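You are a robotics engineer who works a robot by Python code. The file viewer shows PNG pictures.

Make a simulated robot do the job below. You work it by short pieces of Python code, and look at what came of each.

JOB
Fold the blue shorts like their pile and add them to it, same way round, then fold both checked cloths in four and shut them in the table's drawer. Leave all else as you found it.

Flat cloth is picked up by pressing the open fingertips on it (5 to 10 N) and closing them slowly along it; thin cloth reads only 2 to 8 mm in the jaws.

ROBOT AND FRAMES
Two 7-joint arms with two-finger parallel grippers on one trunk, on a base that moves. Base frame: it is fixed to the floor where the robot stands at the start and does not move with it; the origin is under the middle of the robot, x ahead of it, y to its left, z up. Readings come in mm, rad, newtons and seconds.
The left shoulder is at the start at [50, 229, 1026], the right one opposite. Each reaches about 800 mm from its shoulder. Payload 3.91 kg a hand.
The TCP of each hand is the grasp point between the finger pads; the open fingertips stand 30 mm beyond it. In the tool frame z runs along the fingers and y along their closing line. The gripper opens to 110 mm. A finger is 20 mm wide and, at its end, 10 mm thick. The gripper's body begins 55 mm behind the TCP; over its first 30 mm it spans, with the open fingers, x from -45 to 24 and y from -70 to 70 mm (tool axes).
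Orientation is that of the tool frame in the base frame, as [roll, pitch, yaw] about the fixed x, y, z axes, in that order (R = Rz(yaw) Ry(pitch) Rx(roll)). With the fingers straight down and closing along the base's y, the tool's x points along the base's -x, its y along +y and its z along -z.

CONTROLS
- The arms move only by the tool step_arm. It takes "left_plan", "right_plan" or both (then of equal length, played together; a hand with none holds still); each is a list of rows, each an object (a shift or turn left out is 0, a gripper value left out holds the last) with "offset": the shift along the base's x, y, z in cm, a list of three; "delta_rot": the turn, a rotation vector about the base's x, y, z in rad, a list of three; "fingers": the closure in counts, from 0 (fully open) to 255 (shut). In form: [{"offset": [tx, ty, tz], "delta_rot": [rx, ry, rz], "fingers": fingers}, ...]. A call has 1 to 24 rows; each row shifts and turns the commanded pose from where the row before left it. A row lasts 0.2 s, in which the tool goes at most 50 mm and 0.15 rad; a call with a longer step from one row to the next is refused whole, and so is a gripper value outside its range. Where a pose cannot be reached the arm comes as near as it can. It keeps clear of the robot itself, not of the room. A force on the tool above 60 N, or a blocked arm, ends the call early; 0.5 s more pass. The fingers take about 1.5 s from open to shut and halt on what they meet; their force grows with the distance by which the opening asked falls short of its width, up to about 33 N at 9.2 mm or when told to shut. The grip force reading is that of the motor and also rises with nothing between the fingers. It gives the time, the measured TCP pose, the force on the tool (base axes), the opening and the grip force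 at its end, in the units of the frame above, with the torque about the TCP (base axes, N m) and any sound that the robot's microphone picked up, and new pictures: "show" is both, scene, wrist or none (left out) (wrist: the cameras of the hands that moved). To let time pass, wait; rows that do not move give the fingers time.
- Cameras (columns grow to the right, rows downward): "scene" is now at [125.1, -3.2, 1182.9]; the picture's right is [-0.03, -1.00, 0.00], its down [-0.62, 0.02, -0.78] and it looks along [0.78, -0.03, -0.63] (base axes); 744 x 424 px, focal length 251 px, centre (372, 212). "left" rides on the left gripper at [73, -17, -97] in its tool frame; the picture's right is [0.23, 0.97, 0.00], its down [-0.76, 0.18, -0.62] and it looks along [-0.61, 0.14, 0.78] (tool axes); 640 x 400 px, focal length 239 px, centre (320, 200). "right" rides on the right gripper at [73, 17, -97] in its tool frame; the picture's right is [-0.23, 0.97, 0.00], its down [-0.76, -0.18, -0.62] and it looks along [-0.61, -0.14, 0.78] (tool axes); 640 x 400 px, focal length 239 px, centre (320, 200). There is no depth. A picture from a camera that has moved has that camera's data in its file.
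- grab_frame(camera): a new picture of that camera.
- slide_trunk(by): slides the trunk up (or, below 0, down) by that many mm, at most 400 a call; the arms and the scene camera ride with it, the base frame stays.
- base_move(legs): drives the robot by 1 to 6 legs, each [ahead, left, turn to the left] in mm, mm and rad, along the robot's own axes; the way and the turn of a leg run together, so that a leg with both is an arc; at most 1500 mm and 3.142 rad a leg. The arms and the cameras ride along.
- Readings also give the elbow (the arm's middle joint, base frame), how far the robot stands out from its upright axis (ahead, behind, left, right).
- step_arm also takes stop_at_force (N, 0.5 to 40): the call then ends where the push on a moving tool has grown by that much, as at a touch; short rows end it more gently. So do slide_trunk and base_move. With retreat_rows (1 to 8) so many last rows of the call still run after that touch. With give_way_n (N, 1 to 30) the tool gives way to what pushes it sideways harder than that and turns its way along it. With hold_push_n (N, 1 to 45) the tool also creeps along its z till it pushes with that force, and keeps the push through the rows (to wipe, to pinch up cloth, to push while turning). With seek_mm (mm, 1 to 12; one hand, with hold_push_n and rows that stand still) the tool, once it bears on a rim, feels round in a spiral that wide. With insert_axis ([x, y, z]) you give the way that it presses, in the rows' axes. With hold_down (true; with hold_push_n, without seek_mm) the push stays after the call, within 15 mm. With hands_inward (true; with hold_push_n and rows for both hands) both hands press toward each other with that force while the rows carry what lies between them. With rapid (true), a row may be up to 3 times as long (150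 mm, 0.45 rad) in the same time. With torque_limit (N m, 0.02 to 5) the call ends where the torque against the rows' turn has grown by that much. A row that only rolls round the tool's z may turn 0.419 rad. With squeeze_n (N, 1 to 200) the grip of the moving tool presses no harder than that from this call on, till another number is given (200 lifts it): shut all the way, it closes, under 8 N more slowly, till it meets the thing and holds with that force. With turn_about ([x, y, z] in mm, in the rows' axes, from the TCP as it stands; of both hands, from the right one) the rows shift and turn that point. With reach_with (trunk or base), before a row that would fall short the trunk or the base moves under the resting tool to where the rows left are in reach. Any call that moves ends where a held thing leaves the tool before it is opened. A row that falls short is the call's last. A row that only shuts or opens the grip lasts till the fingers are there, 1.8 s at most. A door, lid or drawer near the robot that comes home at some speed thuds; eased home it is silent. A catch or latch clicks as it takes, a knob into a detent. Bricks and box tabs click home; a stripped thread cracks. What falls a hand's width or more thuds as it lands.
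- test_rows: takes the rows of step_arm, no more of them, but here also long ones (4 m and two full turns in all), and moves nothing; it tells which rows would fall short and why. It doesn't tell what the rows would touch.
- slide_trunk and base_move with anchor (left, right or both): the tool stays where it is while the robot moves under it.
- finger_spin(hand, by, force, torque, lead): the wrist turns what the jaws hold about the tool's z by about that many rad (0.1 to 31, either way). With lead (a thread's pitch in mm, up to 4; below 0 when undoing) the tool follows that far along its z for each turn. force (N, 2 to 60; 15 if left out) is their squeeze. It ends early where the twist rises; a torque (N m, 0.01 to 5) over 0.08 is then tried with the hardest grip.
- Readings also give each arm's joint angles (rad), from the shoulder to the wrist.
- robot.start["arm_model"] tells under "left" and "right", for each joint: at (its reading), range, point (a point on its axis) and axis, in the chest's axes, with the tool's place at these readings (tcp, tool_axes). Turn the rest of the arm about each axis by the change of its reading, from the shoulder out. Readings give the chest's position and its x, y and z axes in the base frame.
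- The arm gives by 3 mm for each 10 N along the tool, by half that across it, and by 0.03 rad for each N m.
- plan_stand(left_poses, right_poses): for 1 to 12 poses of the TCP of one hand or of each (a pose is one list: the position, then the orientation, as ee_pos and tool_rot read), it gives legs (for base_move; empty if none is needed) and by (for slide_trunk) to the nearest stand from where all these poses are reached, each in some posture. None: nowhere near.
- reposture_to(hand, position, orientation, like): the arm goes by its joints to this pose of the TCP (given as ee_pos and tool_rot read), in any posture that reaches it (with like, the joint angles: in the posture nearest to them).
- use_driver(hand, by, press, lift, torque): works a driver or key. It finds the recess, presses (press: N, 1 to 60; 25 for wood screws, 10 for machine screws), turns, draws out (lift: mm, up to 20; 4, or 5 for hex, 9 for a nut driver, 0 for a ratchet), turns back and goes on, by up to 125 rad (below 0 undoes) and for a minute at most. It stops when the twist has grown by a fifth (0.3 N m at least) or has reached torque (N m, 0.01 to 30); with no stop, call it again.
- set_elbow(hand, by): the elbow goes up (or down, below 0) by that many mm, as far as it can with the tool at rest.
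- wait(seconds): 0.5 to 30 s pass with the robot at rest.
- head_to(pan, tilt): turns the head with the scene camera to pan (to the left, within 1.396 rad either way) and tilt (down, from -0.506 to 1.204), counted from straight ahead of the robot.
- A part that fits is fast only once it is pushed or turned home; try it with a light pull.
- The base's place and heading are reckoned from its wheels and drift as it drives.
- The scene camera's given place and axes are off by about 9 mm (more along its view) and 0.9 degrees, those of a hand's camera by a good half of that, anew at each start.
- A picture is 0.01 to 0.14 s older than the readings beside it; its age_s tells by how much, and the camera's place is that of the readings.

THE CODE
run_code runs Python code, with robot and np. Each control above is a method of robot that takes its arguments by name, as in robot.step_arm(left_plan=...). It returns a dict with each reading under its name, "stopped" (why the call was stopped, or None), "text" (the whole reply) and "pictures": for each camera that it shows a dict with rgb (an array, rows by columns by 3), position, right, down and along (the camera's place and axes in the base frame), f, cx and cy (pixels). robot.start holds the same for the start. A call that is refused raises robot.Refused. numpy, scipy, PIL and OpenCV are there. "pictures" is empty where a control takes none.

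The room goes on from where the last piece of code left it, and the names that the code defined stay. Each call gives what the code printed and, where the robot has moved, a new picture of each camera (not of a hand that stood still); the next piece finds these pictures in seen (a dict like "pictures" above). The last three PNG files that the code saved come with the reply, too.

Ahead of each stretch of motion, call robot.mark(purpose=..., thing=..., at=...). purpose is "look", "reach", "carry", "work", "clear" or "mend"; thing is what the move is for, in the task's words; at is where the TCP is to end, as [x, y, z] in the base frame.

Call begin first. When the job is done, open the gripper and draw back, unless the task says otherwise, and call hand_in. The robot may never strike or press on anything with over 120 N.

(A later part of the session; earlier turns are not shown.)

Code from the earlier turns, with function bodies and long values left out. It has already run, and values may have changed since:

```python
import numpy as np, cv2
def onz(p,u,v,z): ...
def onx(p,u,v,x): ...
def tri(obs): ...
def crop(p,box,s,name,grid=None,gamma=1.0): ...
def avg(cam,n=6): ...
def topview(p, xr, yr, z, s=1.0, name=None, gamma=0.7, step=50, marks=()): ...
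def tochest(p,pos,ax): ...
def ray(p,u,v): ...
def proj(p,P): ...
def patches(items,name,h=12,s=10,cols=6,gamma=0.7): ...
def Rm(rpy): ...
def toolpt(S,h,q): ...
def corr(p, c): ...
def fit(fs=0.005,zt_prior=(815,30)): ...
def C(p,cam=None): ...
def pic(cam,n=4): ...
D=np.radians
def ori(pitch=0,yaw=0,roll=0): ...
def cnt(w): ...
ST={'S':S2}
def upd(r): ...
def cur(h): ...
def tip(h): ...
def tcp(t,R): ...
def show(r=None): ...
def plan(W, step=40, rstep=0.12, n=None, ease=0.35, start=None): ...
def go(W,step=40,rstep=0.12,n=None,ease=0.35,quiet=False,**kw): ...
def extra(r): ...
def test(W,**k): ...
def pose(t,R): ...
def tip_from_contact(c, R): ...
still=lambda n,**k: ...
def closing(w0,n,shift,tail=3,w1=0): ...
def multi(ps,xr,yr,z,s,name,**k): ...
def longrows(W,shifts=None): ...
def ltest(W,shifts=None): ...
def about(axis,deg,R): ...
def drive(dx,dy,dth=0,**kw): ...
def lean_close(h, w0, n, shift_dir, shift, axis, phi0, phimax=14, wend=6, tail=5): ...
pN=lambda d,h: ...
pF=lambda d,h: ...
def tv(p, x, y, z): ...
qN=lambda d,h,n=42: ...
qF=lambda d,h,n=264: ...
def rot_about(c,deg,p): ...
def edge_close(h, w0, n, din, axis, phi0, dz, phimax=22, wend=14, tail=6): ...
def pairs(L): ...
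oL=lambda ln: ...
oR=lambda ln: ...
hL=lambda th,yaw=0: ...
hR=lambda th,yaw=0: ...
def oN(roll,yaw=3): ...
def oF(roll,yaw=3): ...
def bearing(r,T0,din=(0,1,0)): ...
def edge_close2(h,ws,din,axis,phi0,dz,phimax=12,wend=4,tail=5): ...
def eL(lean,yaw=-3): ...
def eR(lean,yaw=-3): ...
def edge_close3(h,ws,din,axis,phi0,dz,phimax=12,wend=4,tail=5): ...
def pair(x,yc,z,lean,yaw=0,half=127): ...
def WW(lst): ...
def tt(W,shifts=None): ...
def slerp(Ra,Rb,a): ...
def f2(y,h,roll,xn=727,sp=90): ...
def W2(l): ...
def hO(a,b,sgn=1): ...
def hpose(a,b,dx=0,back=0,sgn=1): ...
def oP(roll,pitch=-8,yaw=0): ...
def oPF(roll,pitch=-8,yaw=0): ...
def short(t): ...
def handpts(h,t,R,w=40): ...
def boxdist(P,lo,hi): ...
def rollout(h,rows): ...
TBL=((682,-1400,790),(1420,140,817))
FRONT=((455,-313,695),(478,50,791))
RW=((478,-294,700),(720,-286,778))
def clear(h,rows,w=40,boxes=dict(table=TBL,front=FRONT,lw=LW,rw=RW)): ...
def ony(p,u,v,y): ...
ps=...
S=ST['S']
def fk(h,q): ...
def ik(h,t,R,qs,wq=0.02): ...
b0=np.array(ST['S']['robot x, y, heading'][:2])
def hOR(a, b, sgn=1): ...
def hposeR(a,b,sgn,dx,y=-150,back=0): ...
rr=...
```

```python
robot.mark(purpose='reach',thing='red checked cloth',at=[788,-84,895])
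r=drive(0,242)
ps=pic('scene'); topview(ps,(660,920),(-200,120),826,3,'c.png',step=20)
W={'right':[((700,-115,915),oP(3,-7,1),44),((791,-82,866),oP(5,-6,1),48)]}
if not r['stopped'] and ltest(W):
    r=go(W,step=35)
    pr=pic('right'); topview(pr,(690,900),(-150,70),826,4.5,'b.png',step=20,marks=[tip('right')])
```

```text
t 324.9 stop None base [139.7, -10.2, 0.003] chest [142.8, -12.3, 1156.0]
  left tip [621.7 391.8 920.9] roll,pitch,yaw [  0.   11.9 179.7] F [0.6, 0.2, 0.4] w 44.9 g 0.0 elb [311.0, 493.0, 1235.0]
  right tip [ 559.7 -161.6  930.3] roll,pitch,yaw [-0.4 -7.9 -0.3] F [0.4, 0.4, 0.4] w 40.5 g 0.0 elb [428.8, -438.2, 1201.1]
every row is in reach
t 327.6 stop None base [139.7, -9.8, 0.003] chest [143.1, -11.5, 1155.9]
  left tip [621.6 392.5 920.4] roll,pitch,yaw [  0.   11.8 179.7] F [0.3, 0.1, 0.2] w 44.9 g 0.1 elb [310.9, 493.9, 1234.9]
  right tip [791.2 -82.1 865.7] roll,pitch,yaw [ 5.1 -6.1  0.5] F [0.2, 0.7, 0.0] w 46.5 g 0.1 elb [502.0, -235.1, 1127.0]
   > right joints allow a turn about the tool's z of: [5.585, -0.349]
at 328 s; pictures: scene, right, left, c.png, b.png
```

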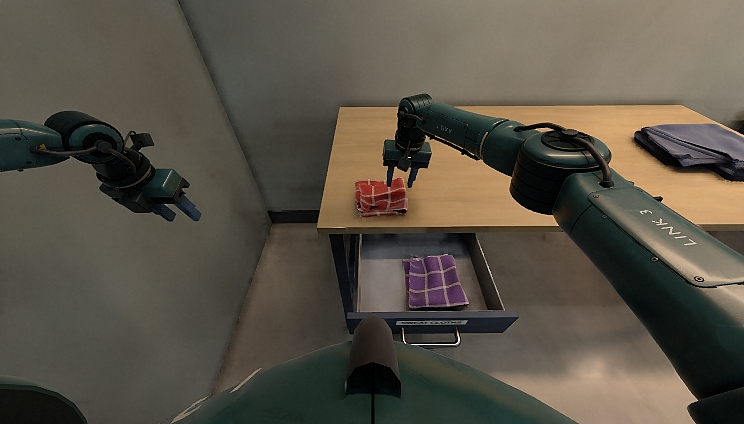

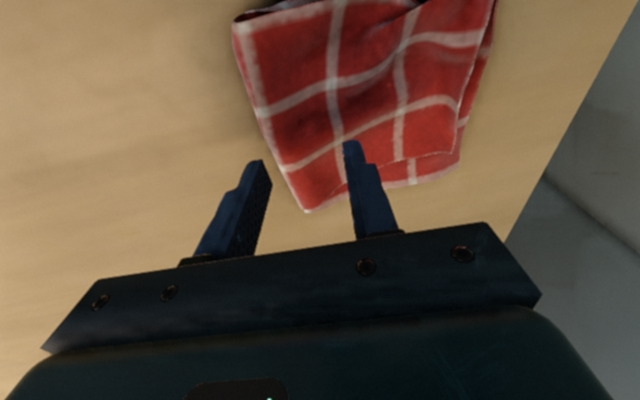

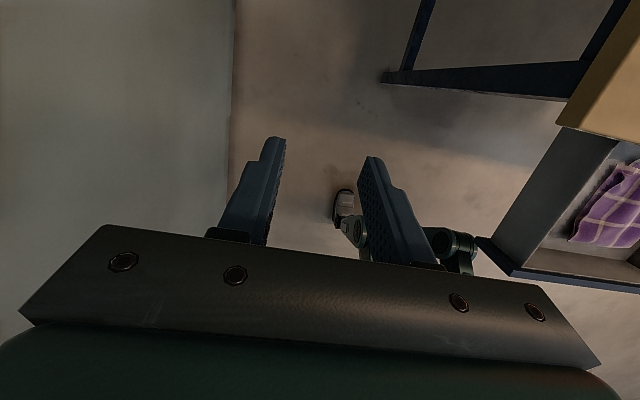

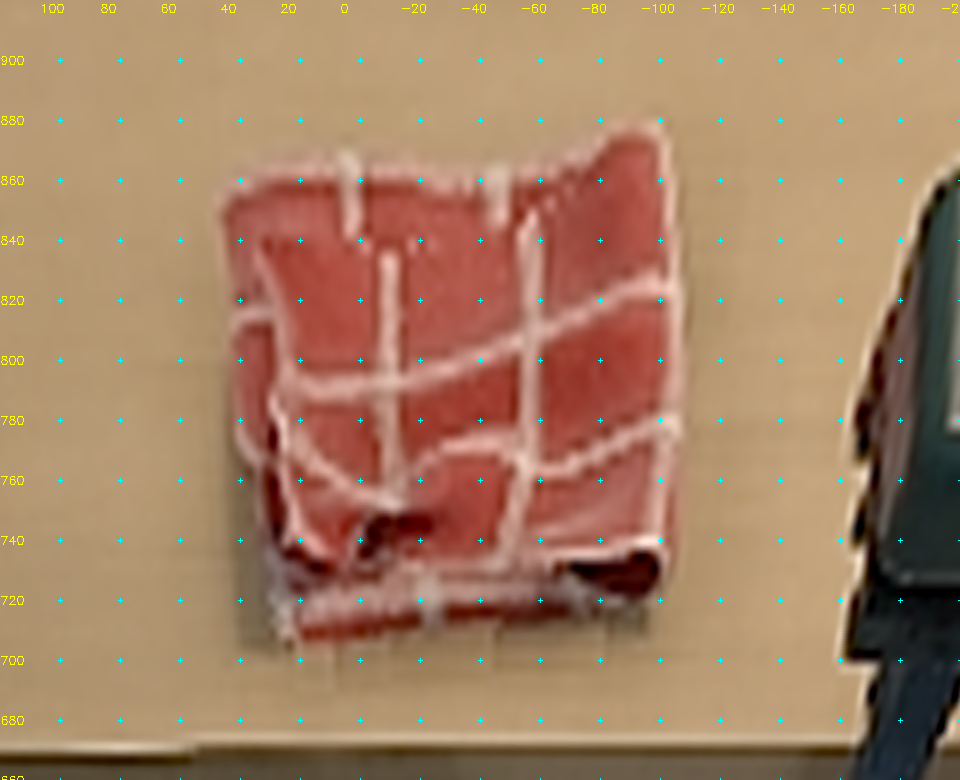

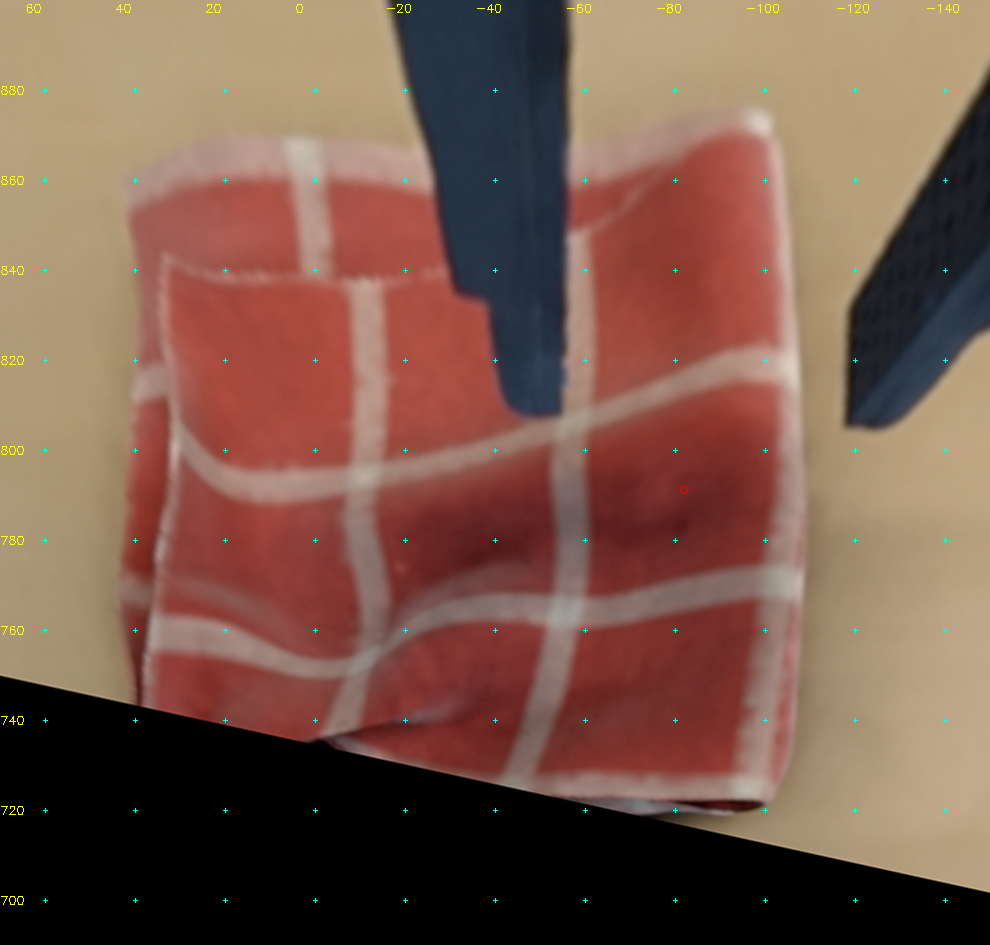

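```python
r=go({'right':[((790,-88,845),oP(4.8,-5,1)),((790,-88.5,828),oP(4.6,-4,1))]},step=14)
T0={h:(np.array(r[h+'_ft_torque']),np.array(r[h+'_contact_force'])) for h in('right',)}
r=upd(robot.step_arm(right_plan=still(8),hold_push_n=8,insert_axis=[0,0,-1])); show(); extra(r); bearing(r,T0)
pr=pic('right'); crop(pr,(200,20,460,240),4,'a.png',gamma=0.6)
```

```text
t 328.9 stop None base [139.7, -9.8, 0.003] chest [143.1, -11.1, 1155.9]
  left tip [621.6 392.9 920.3] roll,pitch,yaw [  0.   11.8 179.7] F [0.1, 0.0, 0.2] w 44.9 g 0.0 elb [310.9, 493.9, 1234.9]
  right tip [790.4 -87.4 828.3] roll,pitch,yaw [ 4.8 -3.5  0.5] F [0.6, 0.9, 0.5] w 46.5 g 0.0 elb [496.0, -197.1, 1102.9]
   > right joints allow a turn about the tool's z of: [5.76, -0.175]
t 330.6 stop None base [139.7, -9.8, 0.003] chest [142.3, -11.3, 1155.8]
  left tip [621.1 392.5 920.5] roll,pitch,yaw [  0.   11.9 179.7] F [0.3, 0.2, 0.3] w 44.9 g 0.1 elb [310.9, 493.9, 1234.9]
  right tip [791.  -88.9 821.2] roll,pitch,yaw [ 4.4 -3.7  0.5] F [-0.5, 0.7, 7.1] w 46.5 g 0.0 elb [492.0, -180.9, 1098.0]
   > right joints allow a turn about the tool's z of: [5.934, -0.175]
right centre of push from tip centre x,y: -8 -24 [-1.1 -0.2  6.6]
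at 331 s; pictures: scene, right, a.png
```

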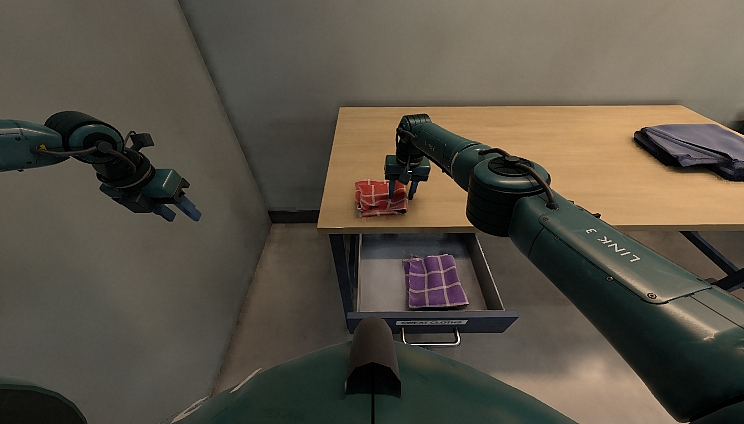

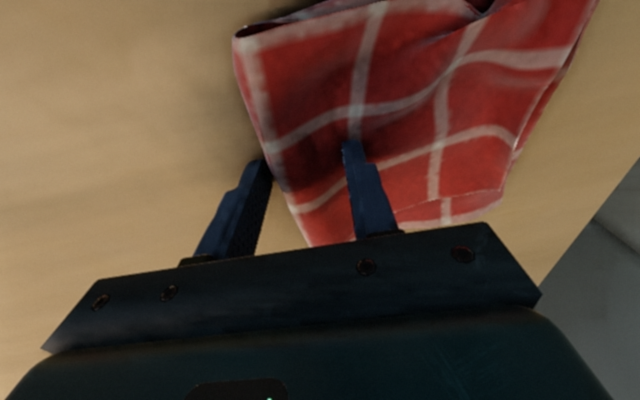

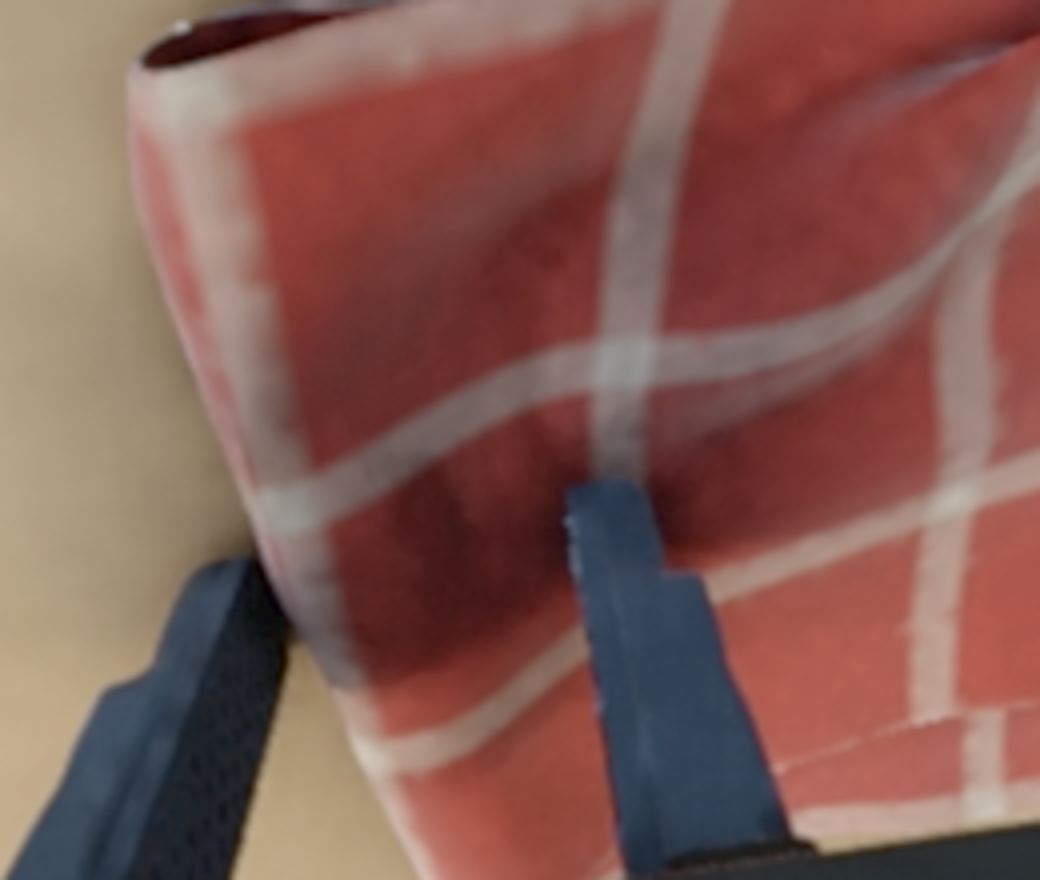

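```python
ax=[np.cos(D(1)),np.sin(D(1)),0]; din=[-np.sin(D(1)),np.cos(D(1)),0]
b=edge_close3('right',[43,39,35,31,27,23,19,15],din,ax,4.5,4.2,phimax=14,wend=9,tail=5)
r=upd(robot.step_arm(right_plan=b)); show(); extra(r)
pr=pic('right'); crop(pr,(200,20,460,240),4,'c.png',gamma=0.6)
W={'right':[((790,-60,870),oP(14,-4,1)),((780,-12,968),oP(20,-4,1))]}
if r['right_width']>5.5 and ltest(W):
    robot.mark(purpose='carry',thing='red checked cloth',at=[778,-22,996])
    r=go(W,step=18)
    ps=pic('scene'); pl=pic('left'); pr=pic('right')
    crop(ps,(310,110,450,240),7,'a.png',gamma=0.6,grid=20); crop(pr,(160,0,520,260),2.8,'b.png',gamma=0.6)
```

```text
t 333.5 stop None base [139.7, -9.8, 0.003] chest [142.0, -11.6, 1157.1]
  left tip [620.9 392.4 920.9] roll,pitch,yaw [  0.   11.9 179.7] F [0.3, 0.3, 0.6] w 44.9 g 0.1 elb [311.1, 493.9, 1235.9]
  right tip [791.1 -72.5 822.1] roll,pitch,yaw [11.5 -4.   0.2] F [-1.6, -1.9, 9.8] w 6.9 g 4.7 elb [495.2, -203.1, 1095.9]
   > right joints allow a turn about the tool's z of: [5.934, -0.175]
every row is in reach
t 336.1 stop None base [139.7, -9.8, 0.003] chest [142.9, -11.6, 1157.0]
  left tip [621.6 392.8 920.5] roll,pitch,yaw [  0.   11.8 179.7] F [0.1, -0.1, 0.4] w 44.9 g 0.0 elb [311.1, 493.9, 1235.9]
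  right tip [779.8 -10.5 964.1] roll,pitch,yaw [20.4 -3.4 -0.2] F [0.4, 0.9, 0.1] w 3.7 g 33.2 elb [502.9, -231.0, 1161.0]
   > right joints allow a turn about the tool's z of: [5.585, -0.349]
at 337 s; pictures: scene, right, c.png, a.png, b.png
```

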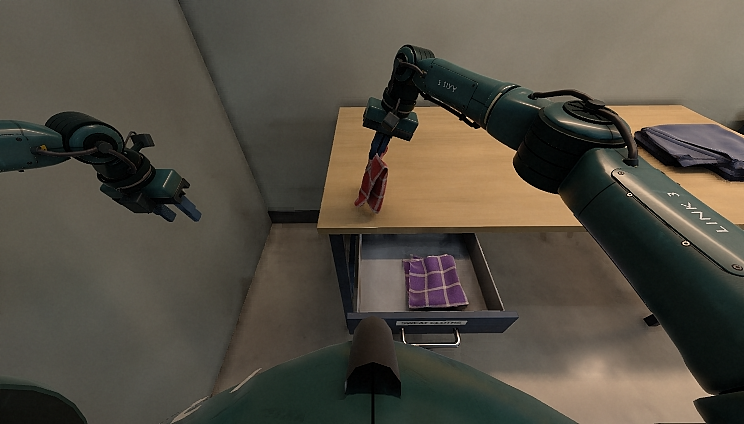

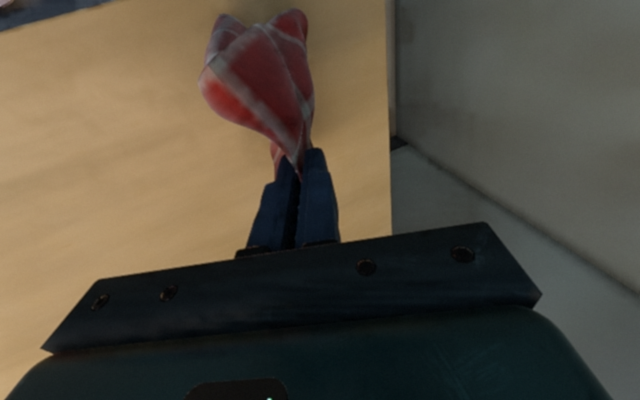

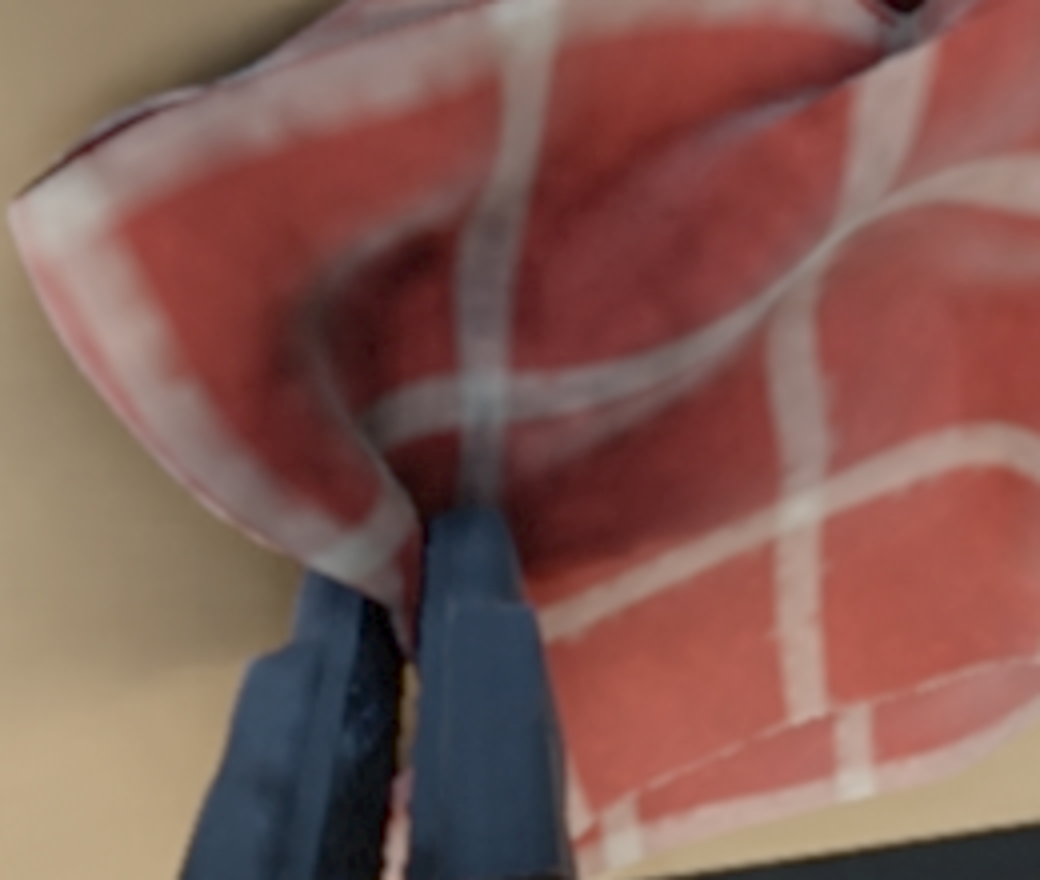

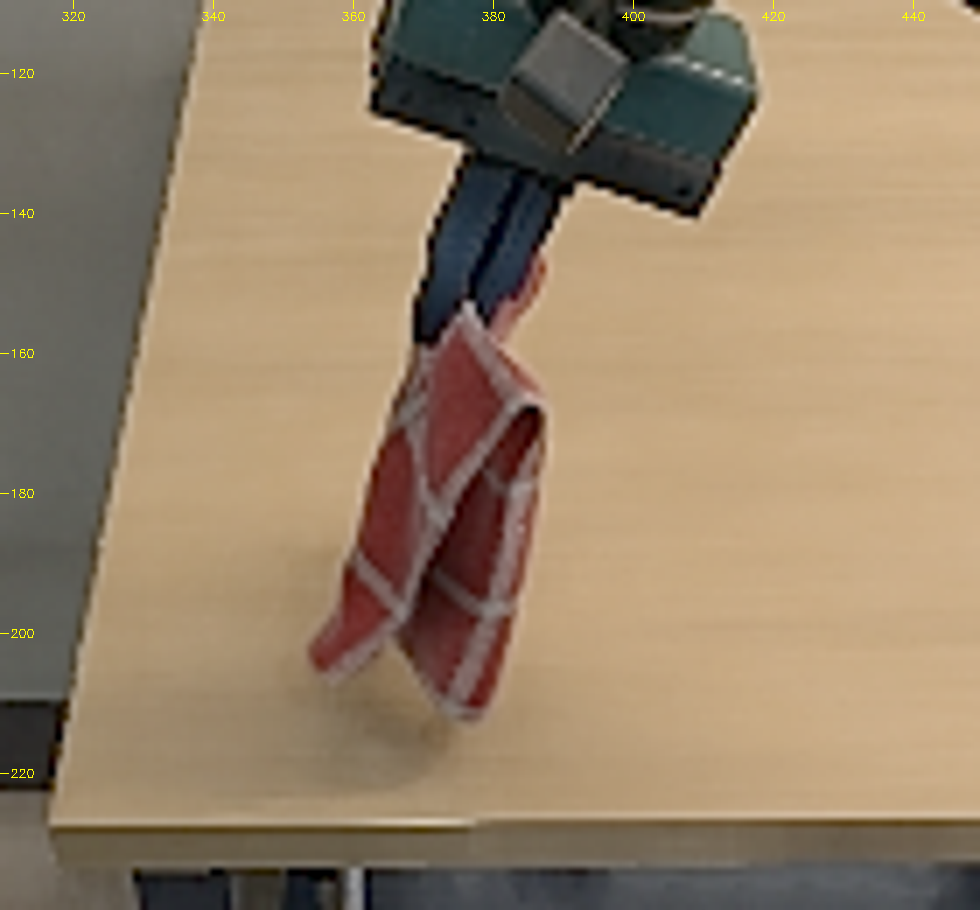

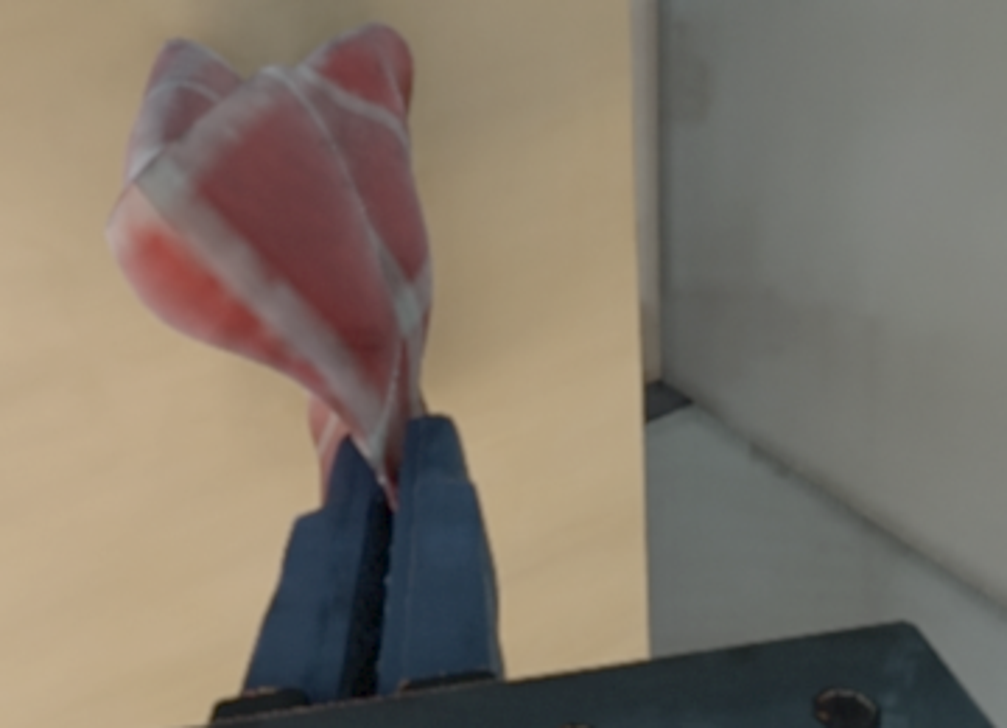

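```python
print('bottom flap near',tri([(ps,377,211.5),(pr,223,15)]),'top flap near',tri([(ps,355,205),(pr,297,10)]),'nose near',tri([(ps,386.5,169),(pr,202,72)]))
XD=583
Wa={'right':[((680,-25,975),oP(24,-3,1)),((594,-45,955),oP(31,-2,1)),((XD,-60,862),oP(36,-2,1.5))]}
Wb={'right':[((XD,-75,829),oP(37,-2,1.5)),((XD,-122,803),oP(35,-1,1.5)),((XD,-158,770),oP(28,0,1.5)),((XD,-180,742),oP(20,0,1.5))]}
pl_=plan({'right':Wa['right']+Wb['right']},25,0.1); clear('right',pl_['right_plan'],10)
if ltest({'right':Wa['right']+Wb['right']}):
    robot.mark(purpose='carry',thing='red checked cloth',at=[583,-190,770])
    r=go(Wa,step=25,rstep=0.1)
    ps=pic('scene'); pl=pic('left'); pr=pic('right')
    crop(ps,(330,190,520,340),5.5,'a.png',gamma=0.6,grid=20); crop(pl,(440,60,640,300),4,'b.png',gamma=0.6,grid=20); crop(pr,(160,0,520,260),2.8,'c.png',gamma=0.6,grid=20)
```

```text
bottom flap near (array([706.3, -19.8, 847.2]), [array([-0.4, -0. ]), array([-1.3,  0.3])]) top flap near (array([715.5,  35.2, 861.4]), [array([0.4, 0.1]), array([ 1.4, -0.1])]) nose near (array([718. , -40.5, 973.3]), [array([-0.3,  0. ]), array([-1.8,  0.6])])
table [145, 147, 150, 151, 151, 152, 151, 152, 154, 151, 139, 122, 106, 90, 73, 63, 59, 55, 53, 52, 51, 51, 52]
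front [323, 315, 302, 288, 274, 259, 240, 219, 200, 187, 171, 149, 128, 112, 102, 98, 96, 92, 85, 76, 66, 57, 48]
lw [194, 195, 196, 198, 200, 201, 200, 197, 193, 187, 174, 154, 133, 117, 107, 110, 123, 139, 151, 162, 173, 183, 180]
rw [302, 301, 301, 299, 297, 293, 286, 276, 264, 252, 234, 209, 184, 161, 139, 119, 99, 79, 65, 51, 39, 30, 23]
every row is in reach
t 340.6 stop None base [139.7, -9.8, 0.003] chest [143.0, -11.6, 1157.0]
  left tip [621.6 392.7 920.6] roll,pitch,yaw [  0.   11.8 179.7] F [0.2, 0.2, 0.7] w 44.9 g 0.1 elb [311.1, 493.9, 1235.9]
  right tip [582.6 -59.4 861.7] roll,pitch,yaw [36.  -1.6  0.4] F [0.6, 1.0, 0.0] w 3.7 g 32.8 elb [423.0, -440.1, 1095.1]
   > right joints allow a turn about the tool's z of: [5.934, -0.698]
at 341 s; pictures: scene, right, a.png, b.png, c.png
```

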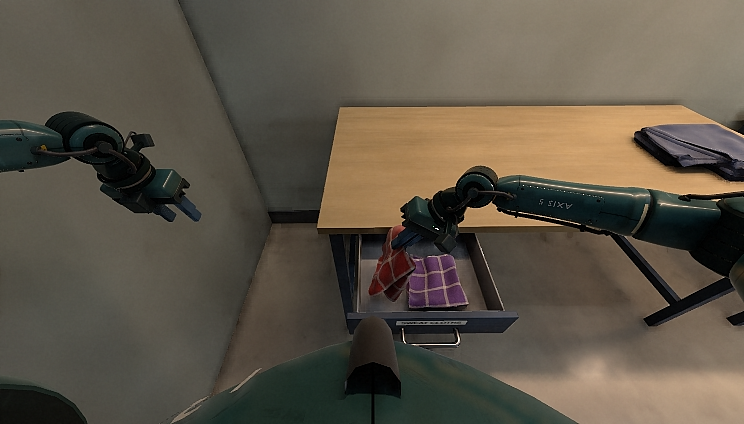

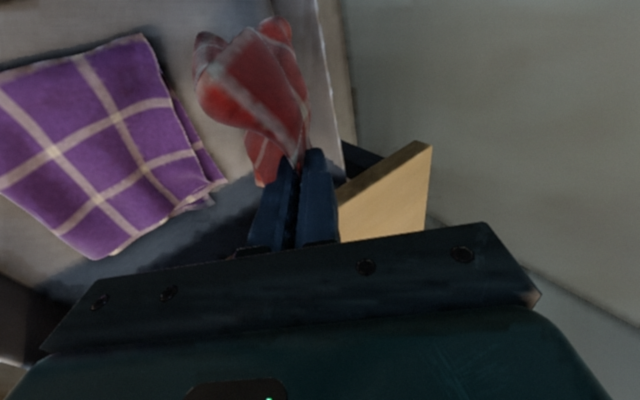

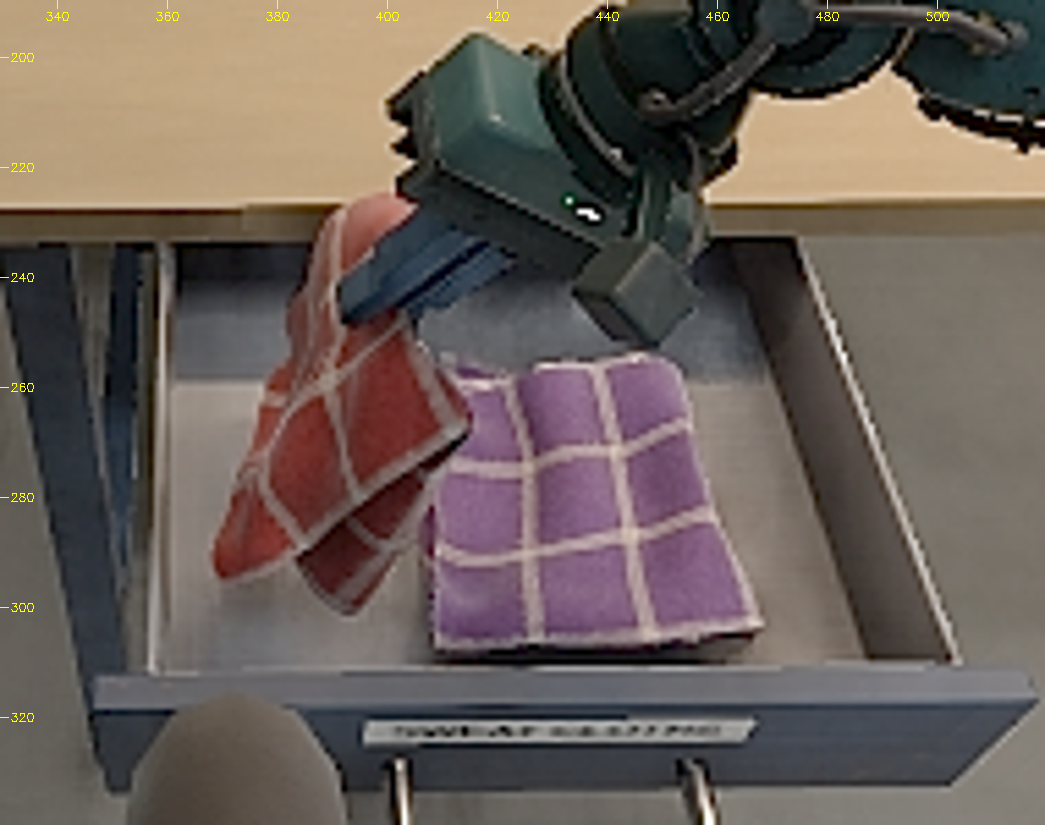

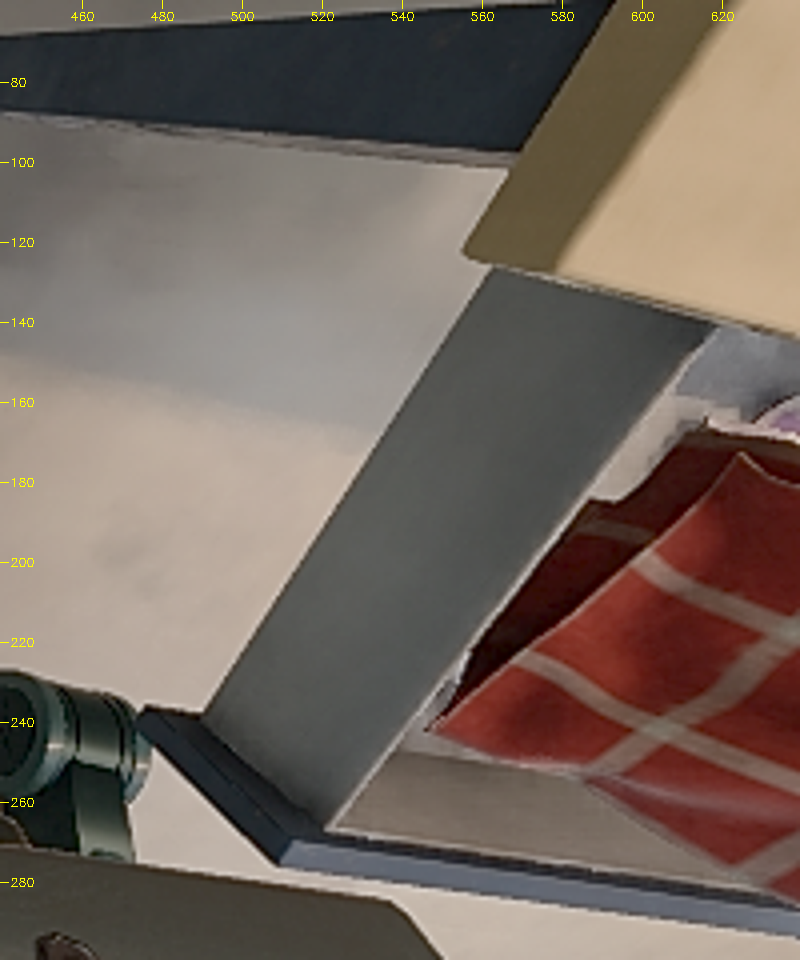

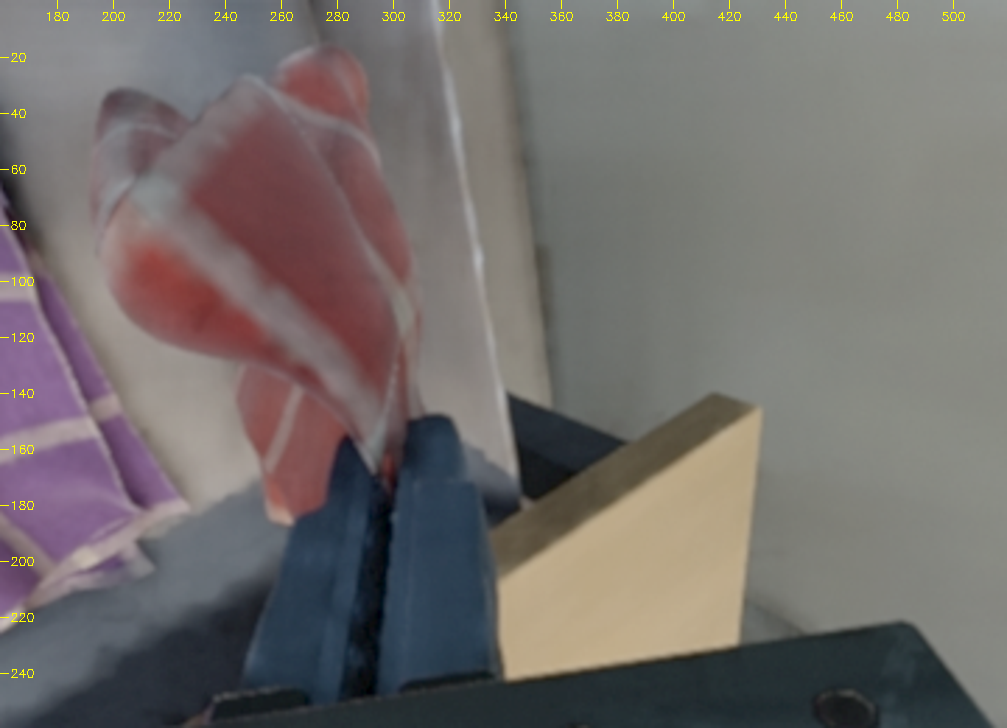

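```python
print('bottom flap near',tri([(ps,392.5,301),(pr,203,32)]),'top flap near',tri([(ps,370,294),(pr,278,18)]))
print('bottom flap far', [ (round(x_), np.round(onx(pr,261,187,x_)).tolist()) for x_ in(630,645,660)])
print('left cam corners',[np.round(ony(pl,u,v,-45)).tolist() for u,v in((616,165),(587,184),(625,173))])
```

```text
bottom flap near (array([512.3, -56. , 743.7]), [array([0., 0.]), array([0.1, 0. ])]) top flap near (array([516.6,  -3.7, 769. ]), [array([0.2, 0.3]), array([1.1, 0.8])])
bottom flap far [(630, [630.0, -74.0, 786.0]), (645, [645.0, -69.0, 762.0]), (660, [660.0, -64.0, 739.0])]
left cam corners [[645.0, -45.0, 746.0], [608.0, -45.0, 731.0], [639.0, -45.0, 761.0]]
at 341 s; pictures: none, as the robot has not moved
```

```python
Wb={'right':[((XD+1,-60,835),oP(38,-2,1.5)),((XD+2,-100,808),oP(37,-1,1.5)),((XD+2,-146,776),oP(30,0,1.5)),((XD+2,-182,744),oP(20,0,1.5))]}
pl_=plan(Wb,14,0.1); clear('right',pl_['right_plan'],10)
r=go(Wb,step=14,rstep=0.1)
ps=pic('scene'); pl=pic('left'); pr=pic('right')
crop(ps,(340,210,510,330),6,'a.png',gamma=0.6,grid=20); crop(pl,(500,120,640,300),5,'b.png',gamma=0.6,grid=20); crop(pr,(120,0,560,260),2.4,'c.png',gamma=0.6,grid=20)
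```

```text
table [83, 75, 68, 63, 59, 56, 53, 52, 51, 50, 49, 49, 49, 49, 49, 50]
front [109, 105, 102, 100, 99, 97, 94, 91, 86, 81, 75, 70, 65, 60, 55, 51]
lw [110, 104, 98, 97, 102, 111, 120, 128, 137, 147, 156, 165, 173, 180, 183, 183]
rw [156, 149, 143, 135, 123, 108, 95, 84, 74, 63, 54, 46, 39, 33, 28, 24]
t 344.5 stop None base [139.7, -9.8, 0.003] chest [143.1, -11.4, 1155.9]
  left tip [621.7 392.7 920.5] roll,pitch,yaw [  0.   11.9 179.7] F [0.2, 0.2, 0.6] w 44.9 g 0.0 elb [311.2, 494.1, 1235.0]
  right tip [ 584.8 -182.   743.6] roll,pitch,yaw [19.8  0.1  1.3] F [0.9, 1.2, -0.1] w 3.5 g 32.9 elb [401.2, -457.0, 1076.1]
   > right joints allow a turn about the tool's z of: [5.411, -0.524]
at 345 s; pictures: scene, right, a.png, b.png, c.png
```

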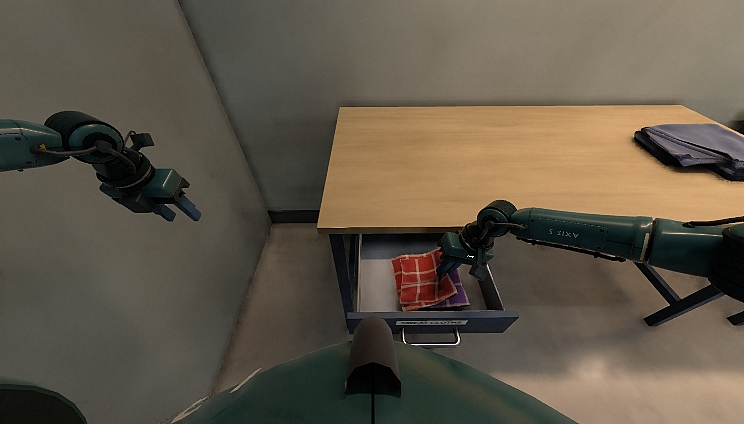

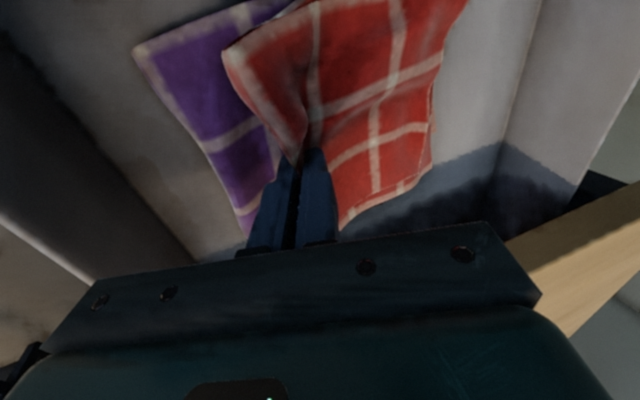

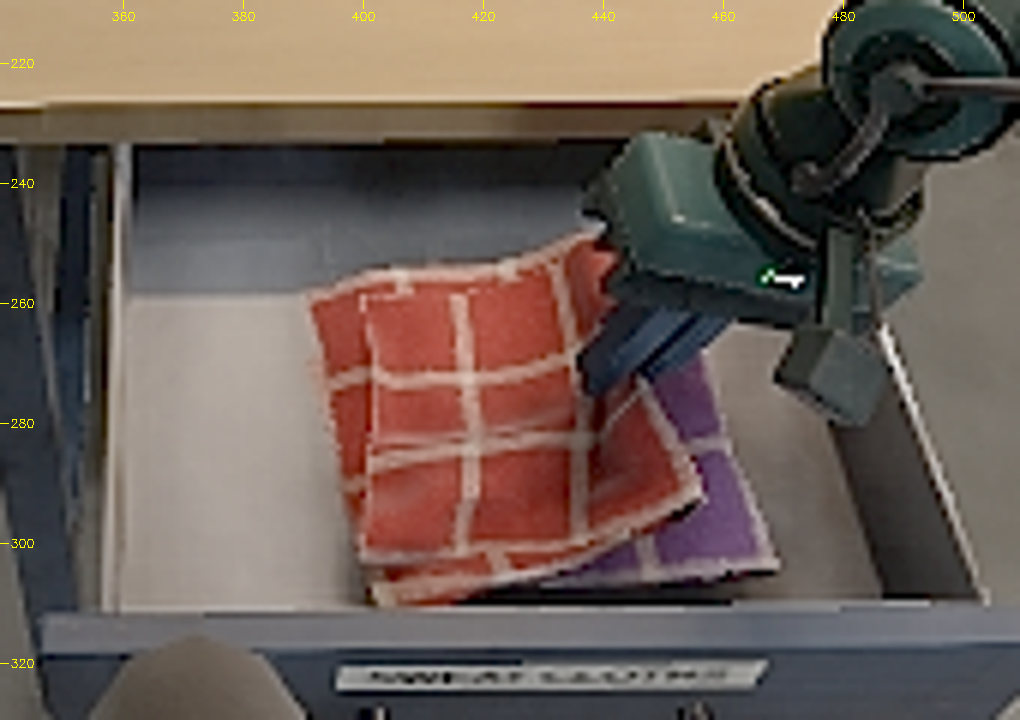

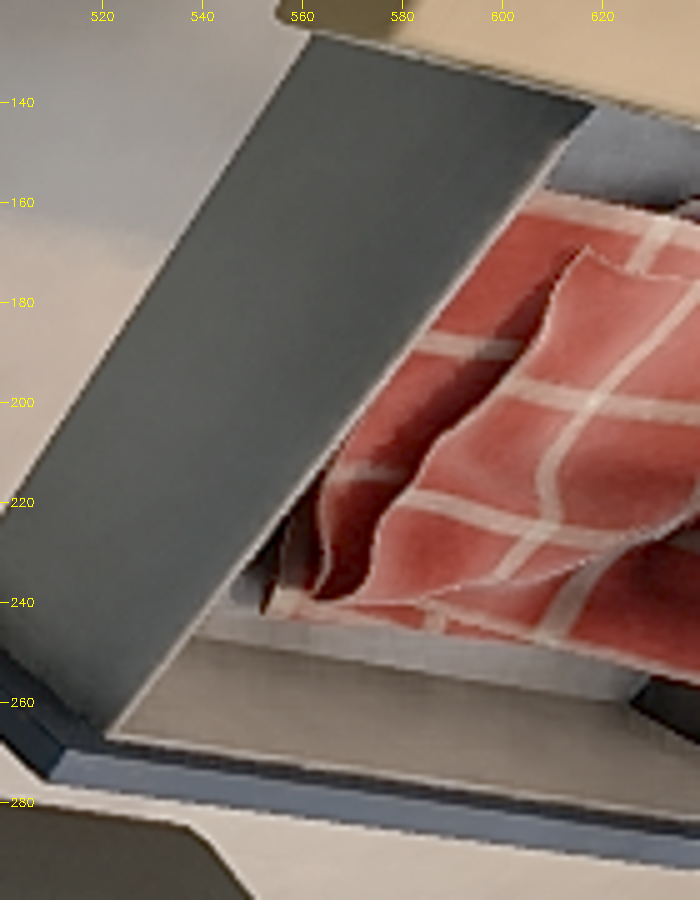

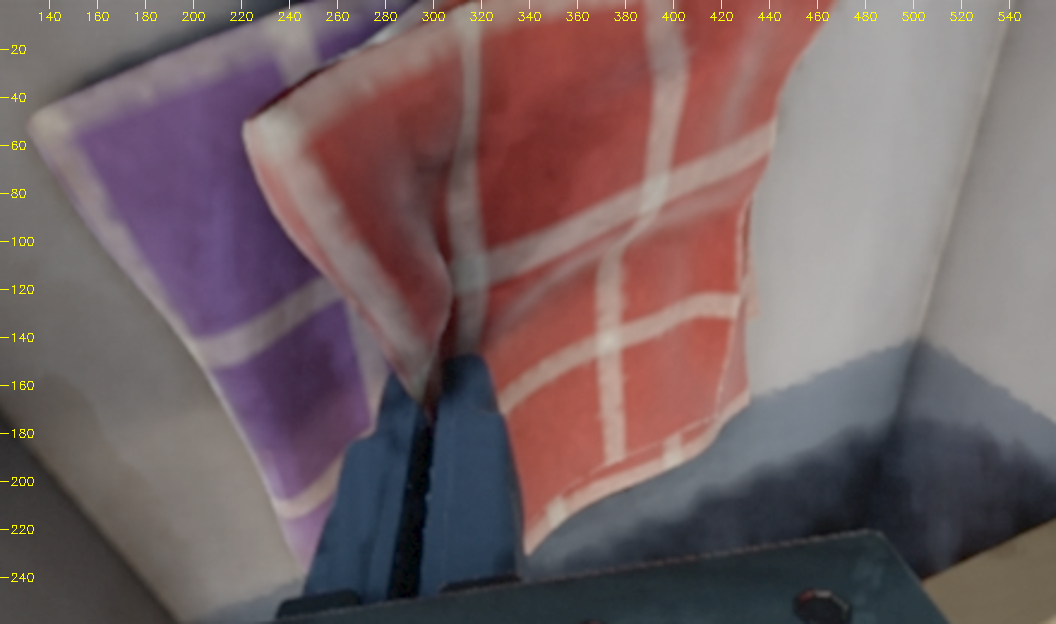

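```python
crop(ps,(390,310,480,360),10,'c.png',gamma=0.6,grid=10)
print('bar',onz(ps,404,344,732),onz(ps,458.5,343,732),onz(ps,431,345.5,732))
AR,BR=30,35
t0=tip('right'); RG=hOR(AR,BR,-1)
pre=hposeR(AR,BR,-1,-238,-140,50)
Wd={'right':[((585,-208,760),oP(12,0,1.5),38),((583,-228,805),oP(8,0,0),38),((545,-245,865),slerp(oP(8,0),RG,0.2),38),((440,-225,855),slerp(oP(8,0),RG,0.62),40),((392,-185,785),slerp(oP(8,0),RG,0.92),42),pre+(42,)]}
pl_=plan(Wd,30,0.12); print(len(pl_['right_plan']),pre[0])
clear('right',pl_['right_plan'],42,dict(table=TBL,front=FRONT,rw=RW,bar=((415,-205,725),(457,-74,739))))
print(robot.test_rows(right_plan=pl_['right_plan'][:24])['text'])
```

```text
bar [422.2 -76.  732. ] [ 424.3 -192.6  732. ] [ 419.3 -133.1  732. ]
20 [ 399.3 -165.3  745.1]
table [50, 51, 61, 79, 94, 113, 133, 147, 164, 181, 199, 215, 229, 241, 252, 262, 267, 268, 266, 263]
front [60, 72, 91, 96, 92, 88, 83, 70, 60, 54, 50, 46, 47, 50, 56, 56, 48, 43, 39, 35]
rw [35, 47, 37, 34, 46, 66, 77, 75, 73, 70, 69, 73, 81, 90, 101, 114, 120, 121, 111, 102]
bar [118, 121, 126, 134, 145, 153, 152, 141, 130, 120, 112, 105, 98, 87, 70, 53, 42, 34, 31, 28]
right hand would fall short: row 15, 16, 17, 18, 19, 20 (row 15: joint 3, 5 at its end (1 is at the shoulder); short by 13.0 mm and 0.052 rad; another posture of the arm reaches the last pose; with reach_with the robot looks for a place from which the rows are in reach)
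at 345 s; pictures: scene, c.png
```

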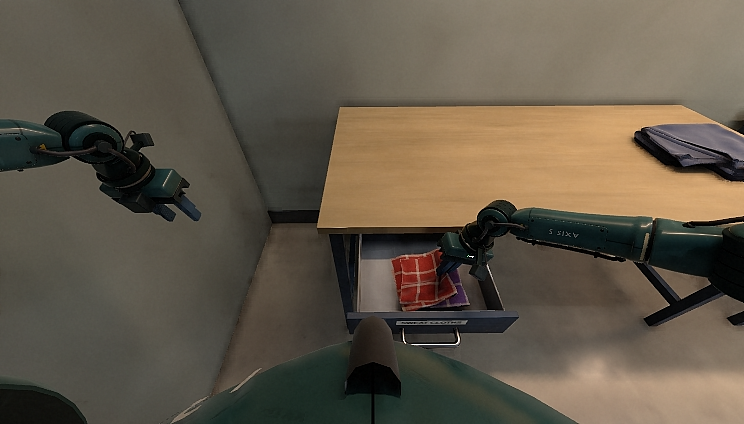

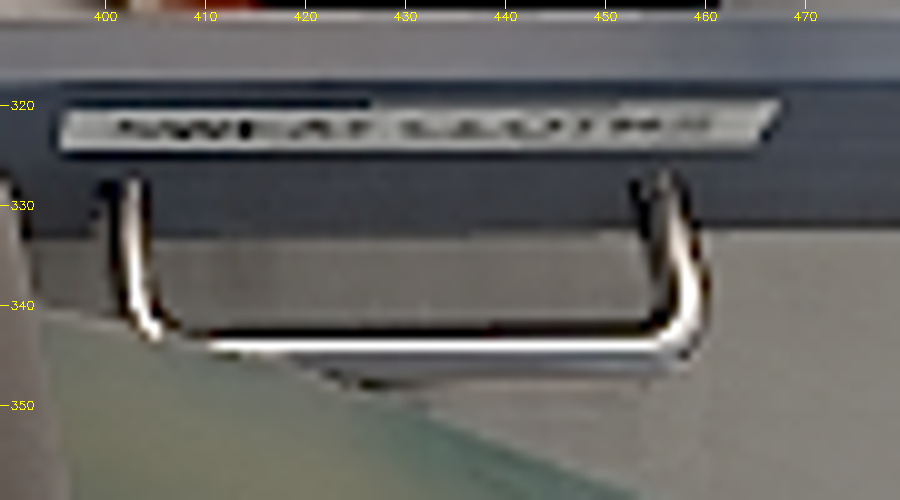

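```python
print(ST['S']['right_joint angles'])
def full(Wd,step=33,rstep=0.13,ab=(30,35),y=-140):
    rows=plan(Wd,step,rstep)['right_plan']; t,R=Wd['right'][-1][:2]; p=tcp(np.array(t,float),R); ex=[]
    for q in(hposeR(*ab,-1,-238,y),hposeR(*ab,-1,0,y),hposeR(*ab,-1,0,y,90)):
        pn=tcp(*q); ex.append(dict(offset=[float(x) for x in (pn-p)/10])); p=pn
    if len(rows)>21: return len(rows),'too long'
    return len(rows),short(robot.test_rows(right_plan=rows+ex)['text'])
R0_=oP(8,0)
for ab in[(30,35),(25,40),(20,45),(25,45)]:
    RG=hOR(*ab,-1); pre=hposeR(*ab,-1,-238,-140,48)
    for nm,mid in dict(a=[((560,-250,850),0.3),((470,-235,850),0.85),((400,-185,800),1)],
                       b=[((570,-270,850),0.4),((490,-300,850),1),((400,-215,790),1)],
                       c=[((560,-290,845),0.3),((470,-345,810),0.8),((395,-250,760),1)]).items():
        Wd={'right':[((585,-208,760),oP(12,0,1.5),38),((583,-228,805),R0_,38)]+[(p_,slerp(R0_,RG,a_),40) for p_,a_ in mid]+[pre+(42,)]}
        print(ab,nm,full(Wd,38,0.135,ab))
```

```text
[1.218, 0.834, -1.749, 1.644, -1.58, 0.911, -2.416]
(30, 35) a (20, 'ok')
(30, 35) b (23, 'too long')
(30, 35) c (21, "right hand would fall short: row 21, 22 (row 21: the arm would meet the robot's body; short by 9.0 mm and 0.0 rad; another posture of the arm reaches ")
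(25, 40) a (20, "right hand would fall short: row 20, 21 (row 20: the arm would meet the robot's body; short by 13.0 mm and 0.0 rad; another posture of the arm reaches")
(25, 40) b (23, 'too long')
(25, 40) c (21, 'right hand would fall short: row 20, 21, 22 (row 20: joint 7 at its end (1 is at the shoulder); short by 18.0 mm and 0.0 rad; another posture of the a')
(20, 45) a (20, 'right hand would fall short: row 18, 19, 20, 21, 22 (row 18: joint 7 at its end (1 is at the shoulder); short by 6.0 mm and 0.0 rad; another posture o')
(20, 45) b (23, 'too long')
(20, 45) c (21, "right hand would fall short: row 17, 18, 19, 20, 21, 22, 23 (row 17: the arm would meet the robot's body; short by 18.0 mm and 0.035 rad; another post")
(25, 45) a (20, 'right hand would fall short: row 20 (row 20: joint 7 at its end (1 is at the shoulder); short by 3.0 mm and 0.0 rad; another posture of the arm reache')
(25, 45) b (23, 'too long')
(25, 45) c (21, 'right hand would fall short: row 21 (row 21: joint 7 at its end (1 is at the shoulder); short by 22.0 mm and 0.017 rad; another posture of the arm rea')
at 345 s; pictures: scene
```

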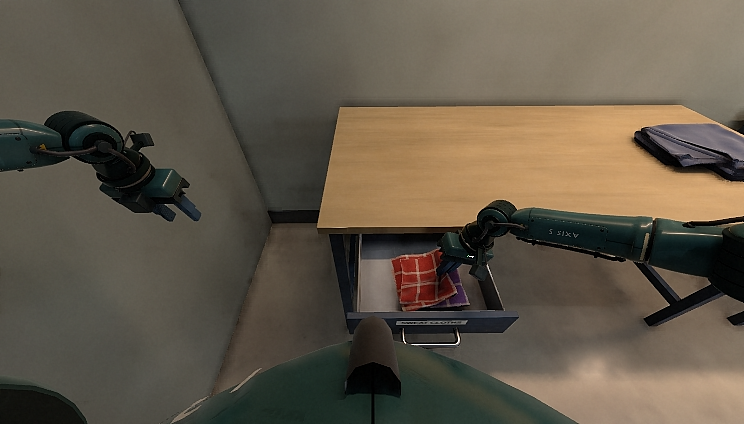

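```python
ab=(30,35); RG=hOR(*ab,-1); pre=hposeR(*ab,-1,-238,-140,48)
mid=[((560,-250,850),0.3),((470,-235,850),0.85),((400,-185,800),1)]
Wd={'right':[((585,-208,760),oP(12,0,1.5),38),((583,-228,805),R0_,38)]+[(p_,slerp(R0_,RG,a_),40) for p_,a_ in mid]+[pre+(42,)]}
BOX=dict(table=TBL,front=FRONT,rw=RW,bar=((415,-205,725),(457,-74,739)))
clear('right',plan(Wd,38,0.135)['right_plan'],42,BOX)
robot.mark(purpose='clear',thing='red checked cloth',at=[583,-232,835])
r=upd(robot.step_arm(right_plan=[dict(offset=[0,-0.4,0.0],fingers=cnt(22)),dict(offset=[0,-0.3,0.1],fingers=cnt(38))]+still(2))); print(r['right_width'],r['right_contact_force'])
res=full(Wd,38,0.135,ab); print(res)
if res[1]=='ok':
    rows=plan(Wd,38,0.135)['right_plan']
    robot.mark(purpose='reach',thing="table's drawer",at=[380,-181,756])
    r=upd(robot.step_arm(right_plan=rows)); show(); extra(r)
ps=pic('scene'); pl=pic('left'); pr=pic('right')
crop(ps,(340,220,530,370),5.5,'a.png',gamma=0.6,grid=20); crop(pl,(500,120,640,300),5,'b.png',gamma=0.6,grid=20); crop(pr,(120,0,560,260),2.4,'c.png',gamma=0.6,grid=20)
```

```text
table [50, 53, 71, 89, 93, 101, 110, 118, 127, 137, 149, 163, 179, 195, 216, 242, 259, 262, 261, 262]
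front [61, 77, 96, 94, 91, 88, 82, 73, 63, 52, 43, 37, 33, 32, 29, 45, 53, 41, 34, 34]
rw [36, 44, 34, 38, 45, 54, 59, 58, 56, 54, 53, 53, 54, 59, 71, 97, 117, 119, 112, 101]
bar [119, 122, 131, 140, 149, 151, 149, 141, 132, 122, 112, 103, 96, 92, 84, 63, 47, 33, 25, 27]
37.5 [0.6, 1.1, -0.1]
(20, 'ok')
t 351.8 stop None base [139.7, -9.8, 0.003] chest [143.0, -11.5, 1156.4]
  left tip [621.6 392.7 920.5] roll,pitch,yaw [  0.   11.8 179.7] F [-0.1, 0.4, 0.3] w 44.9 g 0.0 elb [311.2, 494.1, 1235.0]
  right tip [ 400.8 -164.6  747.3] roll,pitch,yaw [ 65.   16.4 -58.7] F [0.6, 0.9, 0.1] w 40.5 g 0.0 elb [-33.9, -255.9, 945.2]
   > right joints allow a turn about the tool's z of: [0.349, 0.0]
at 352 s; pictures: scene, right, a.png, b.png, c.png
```

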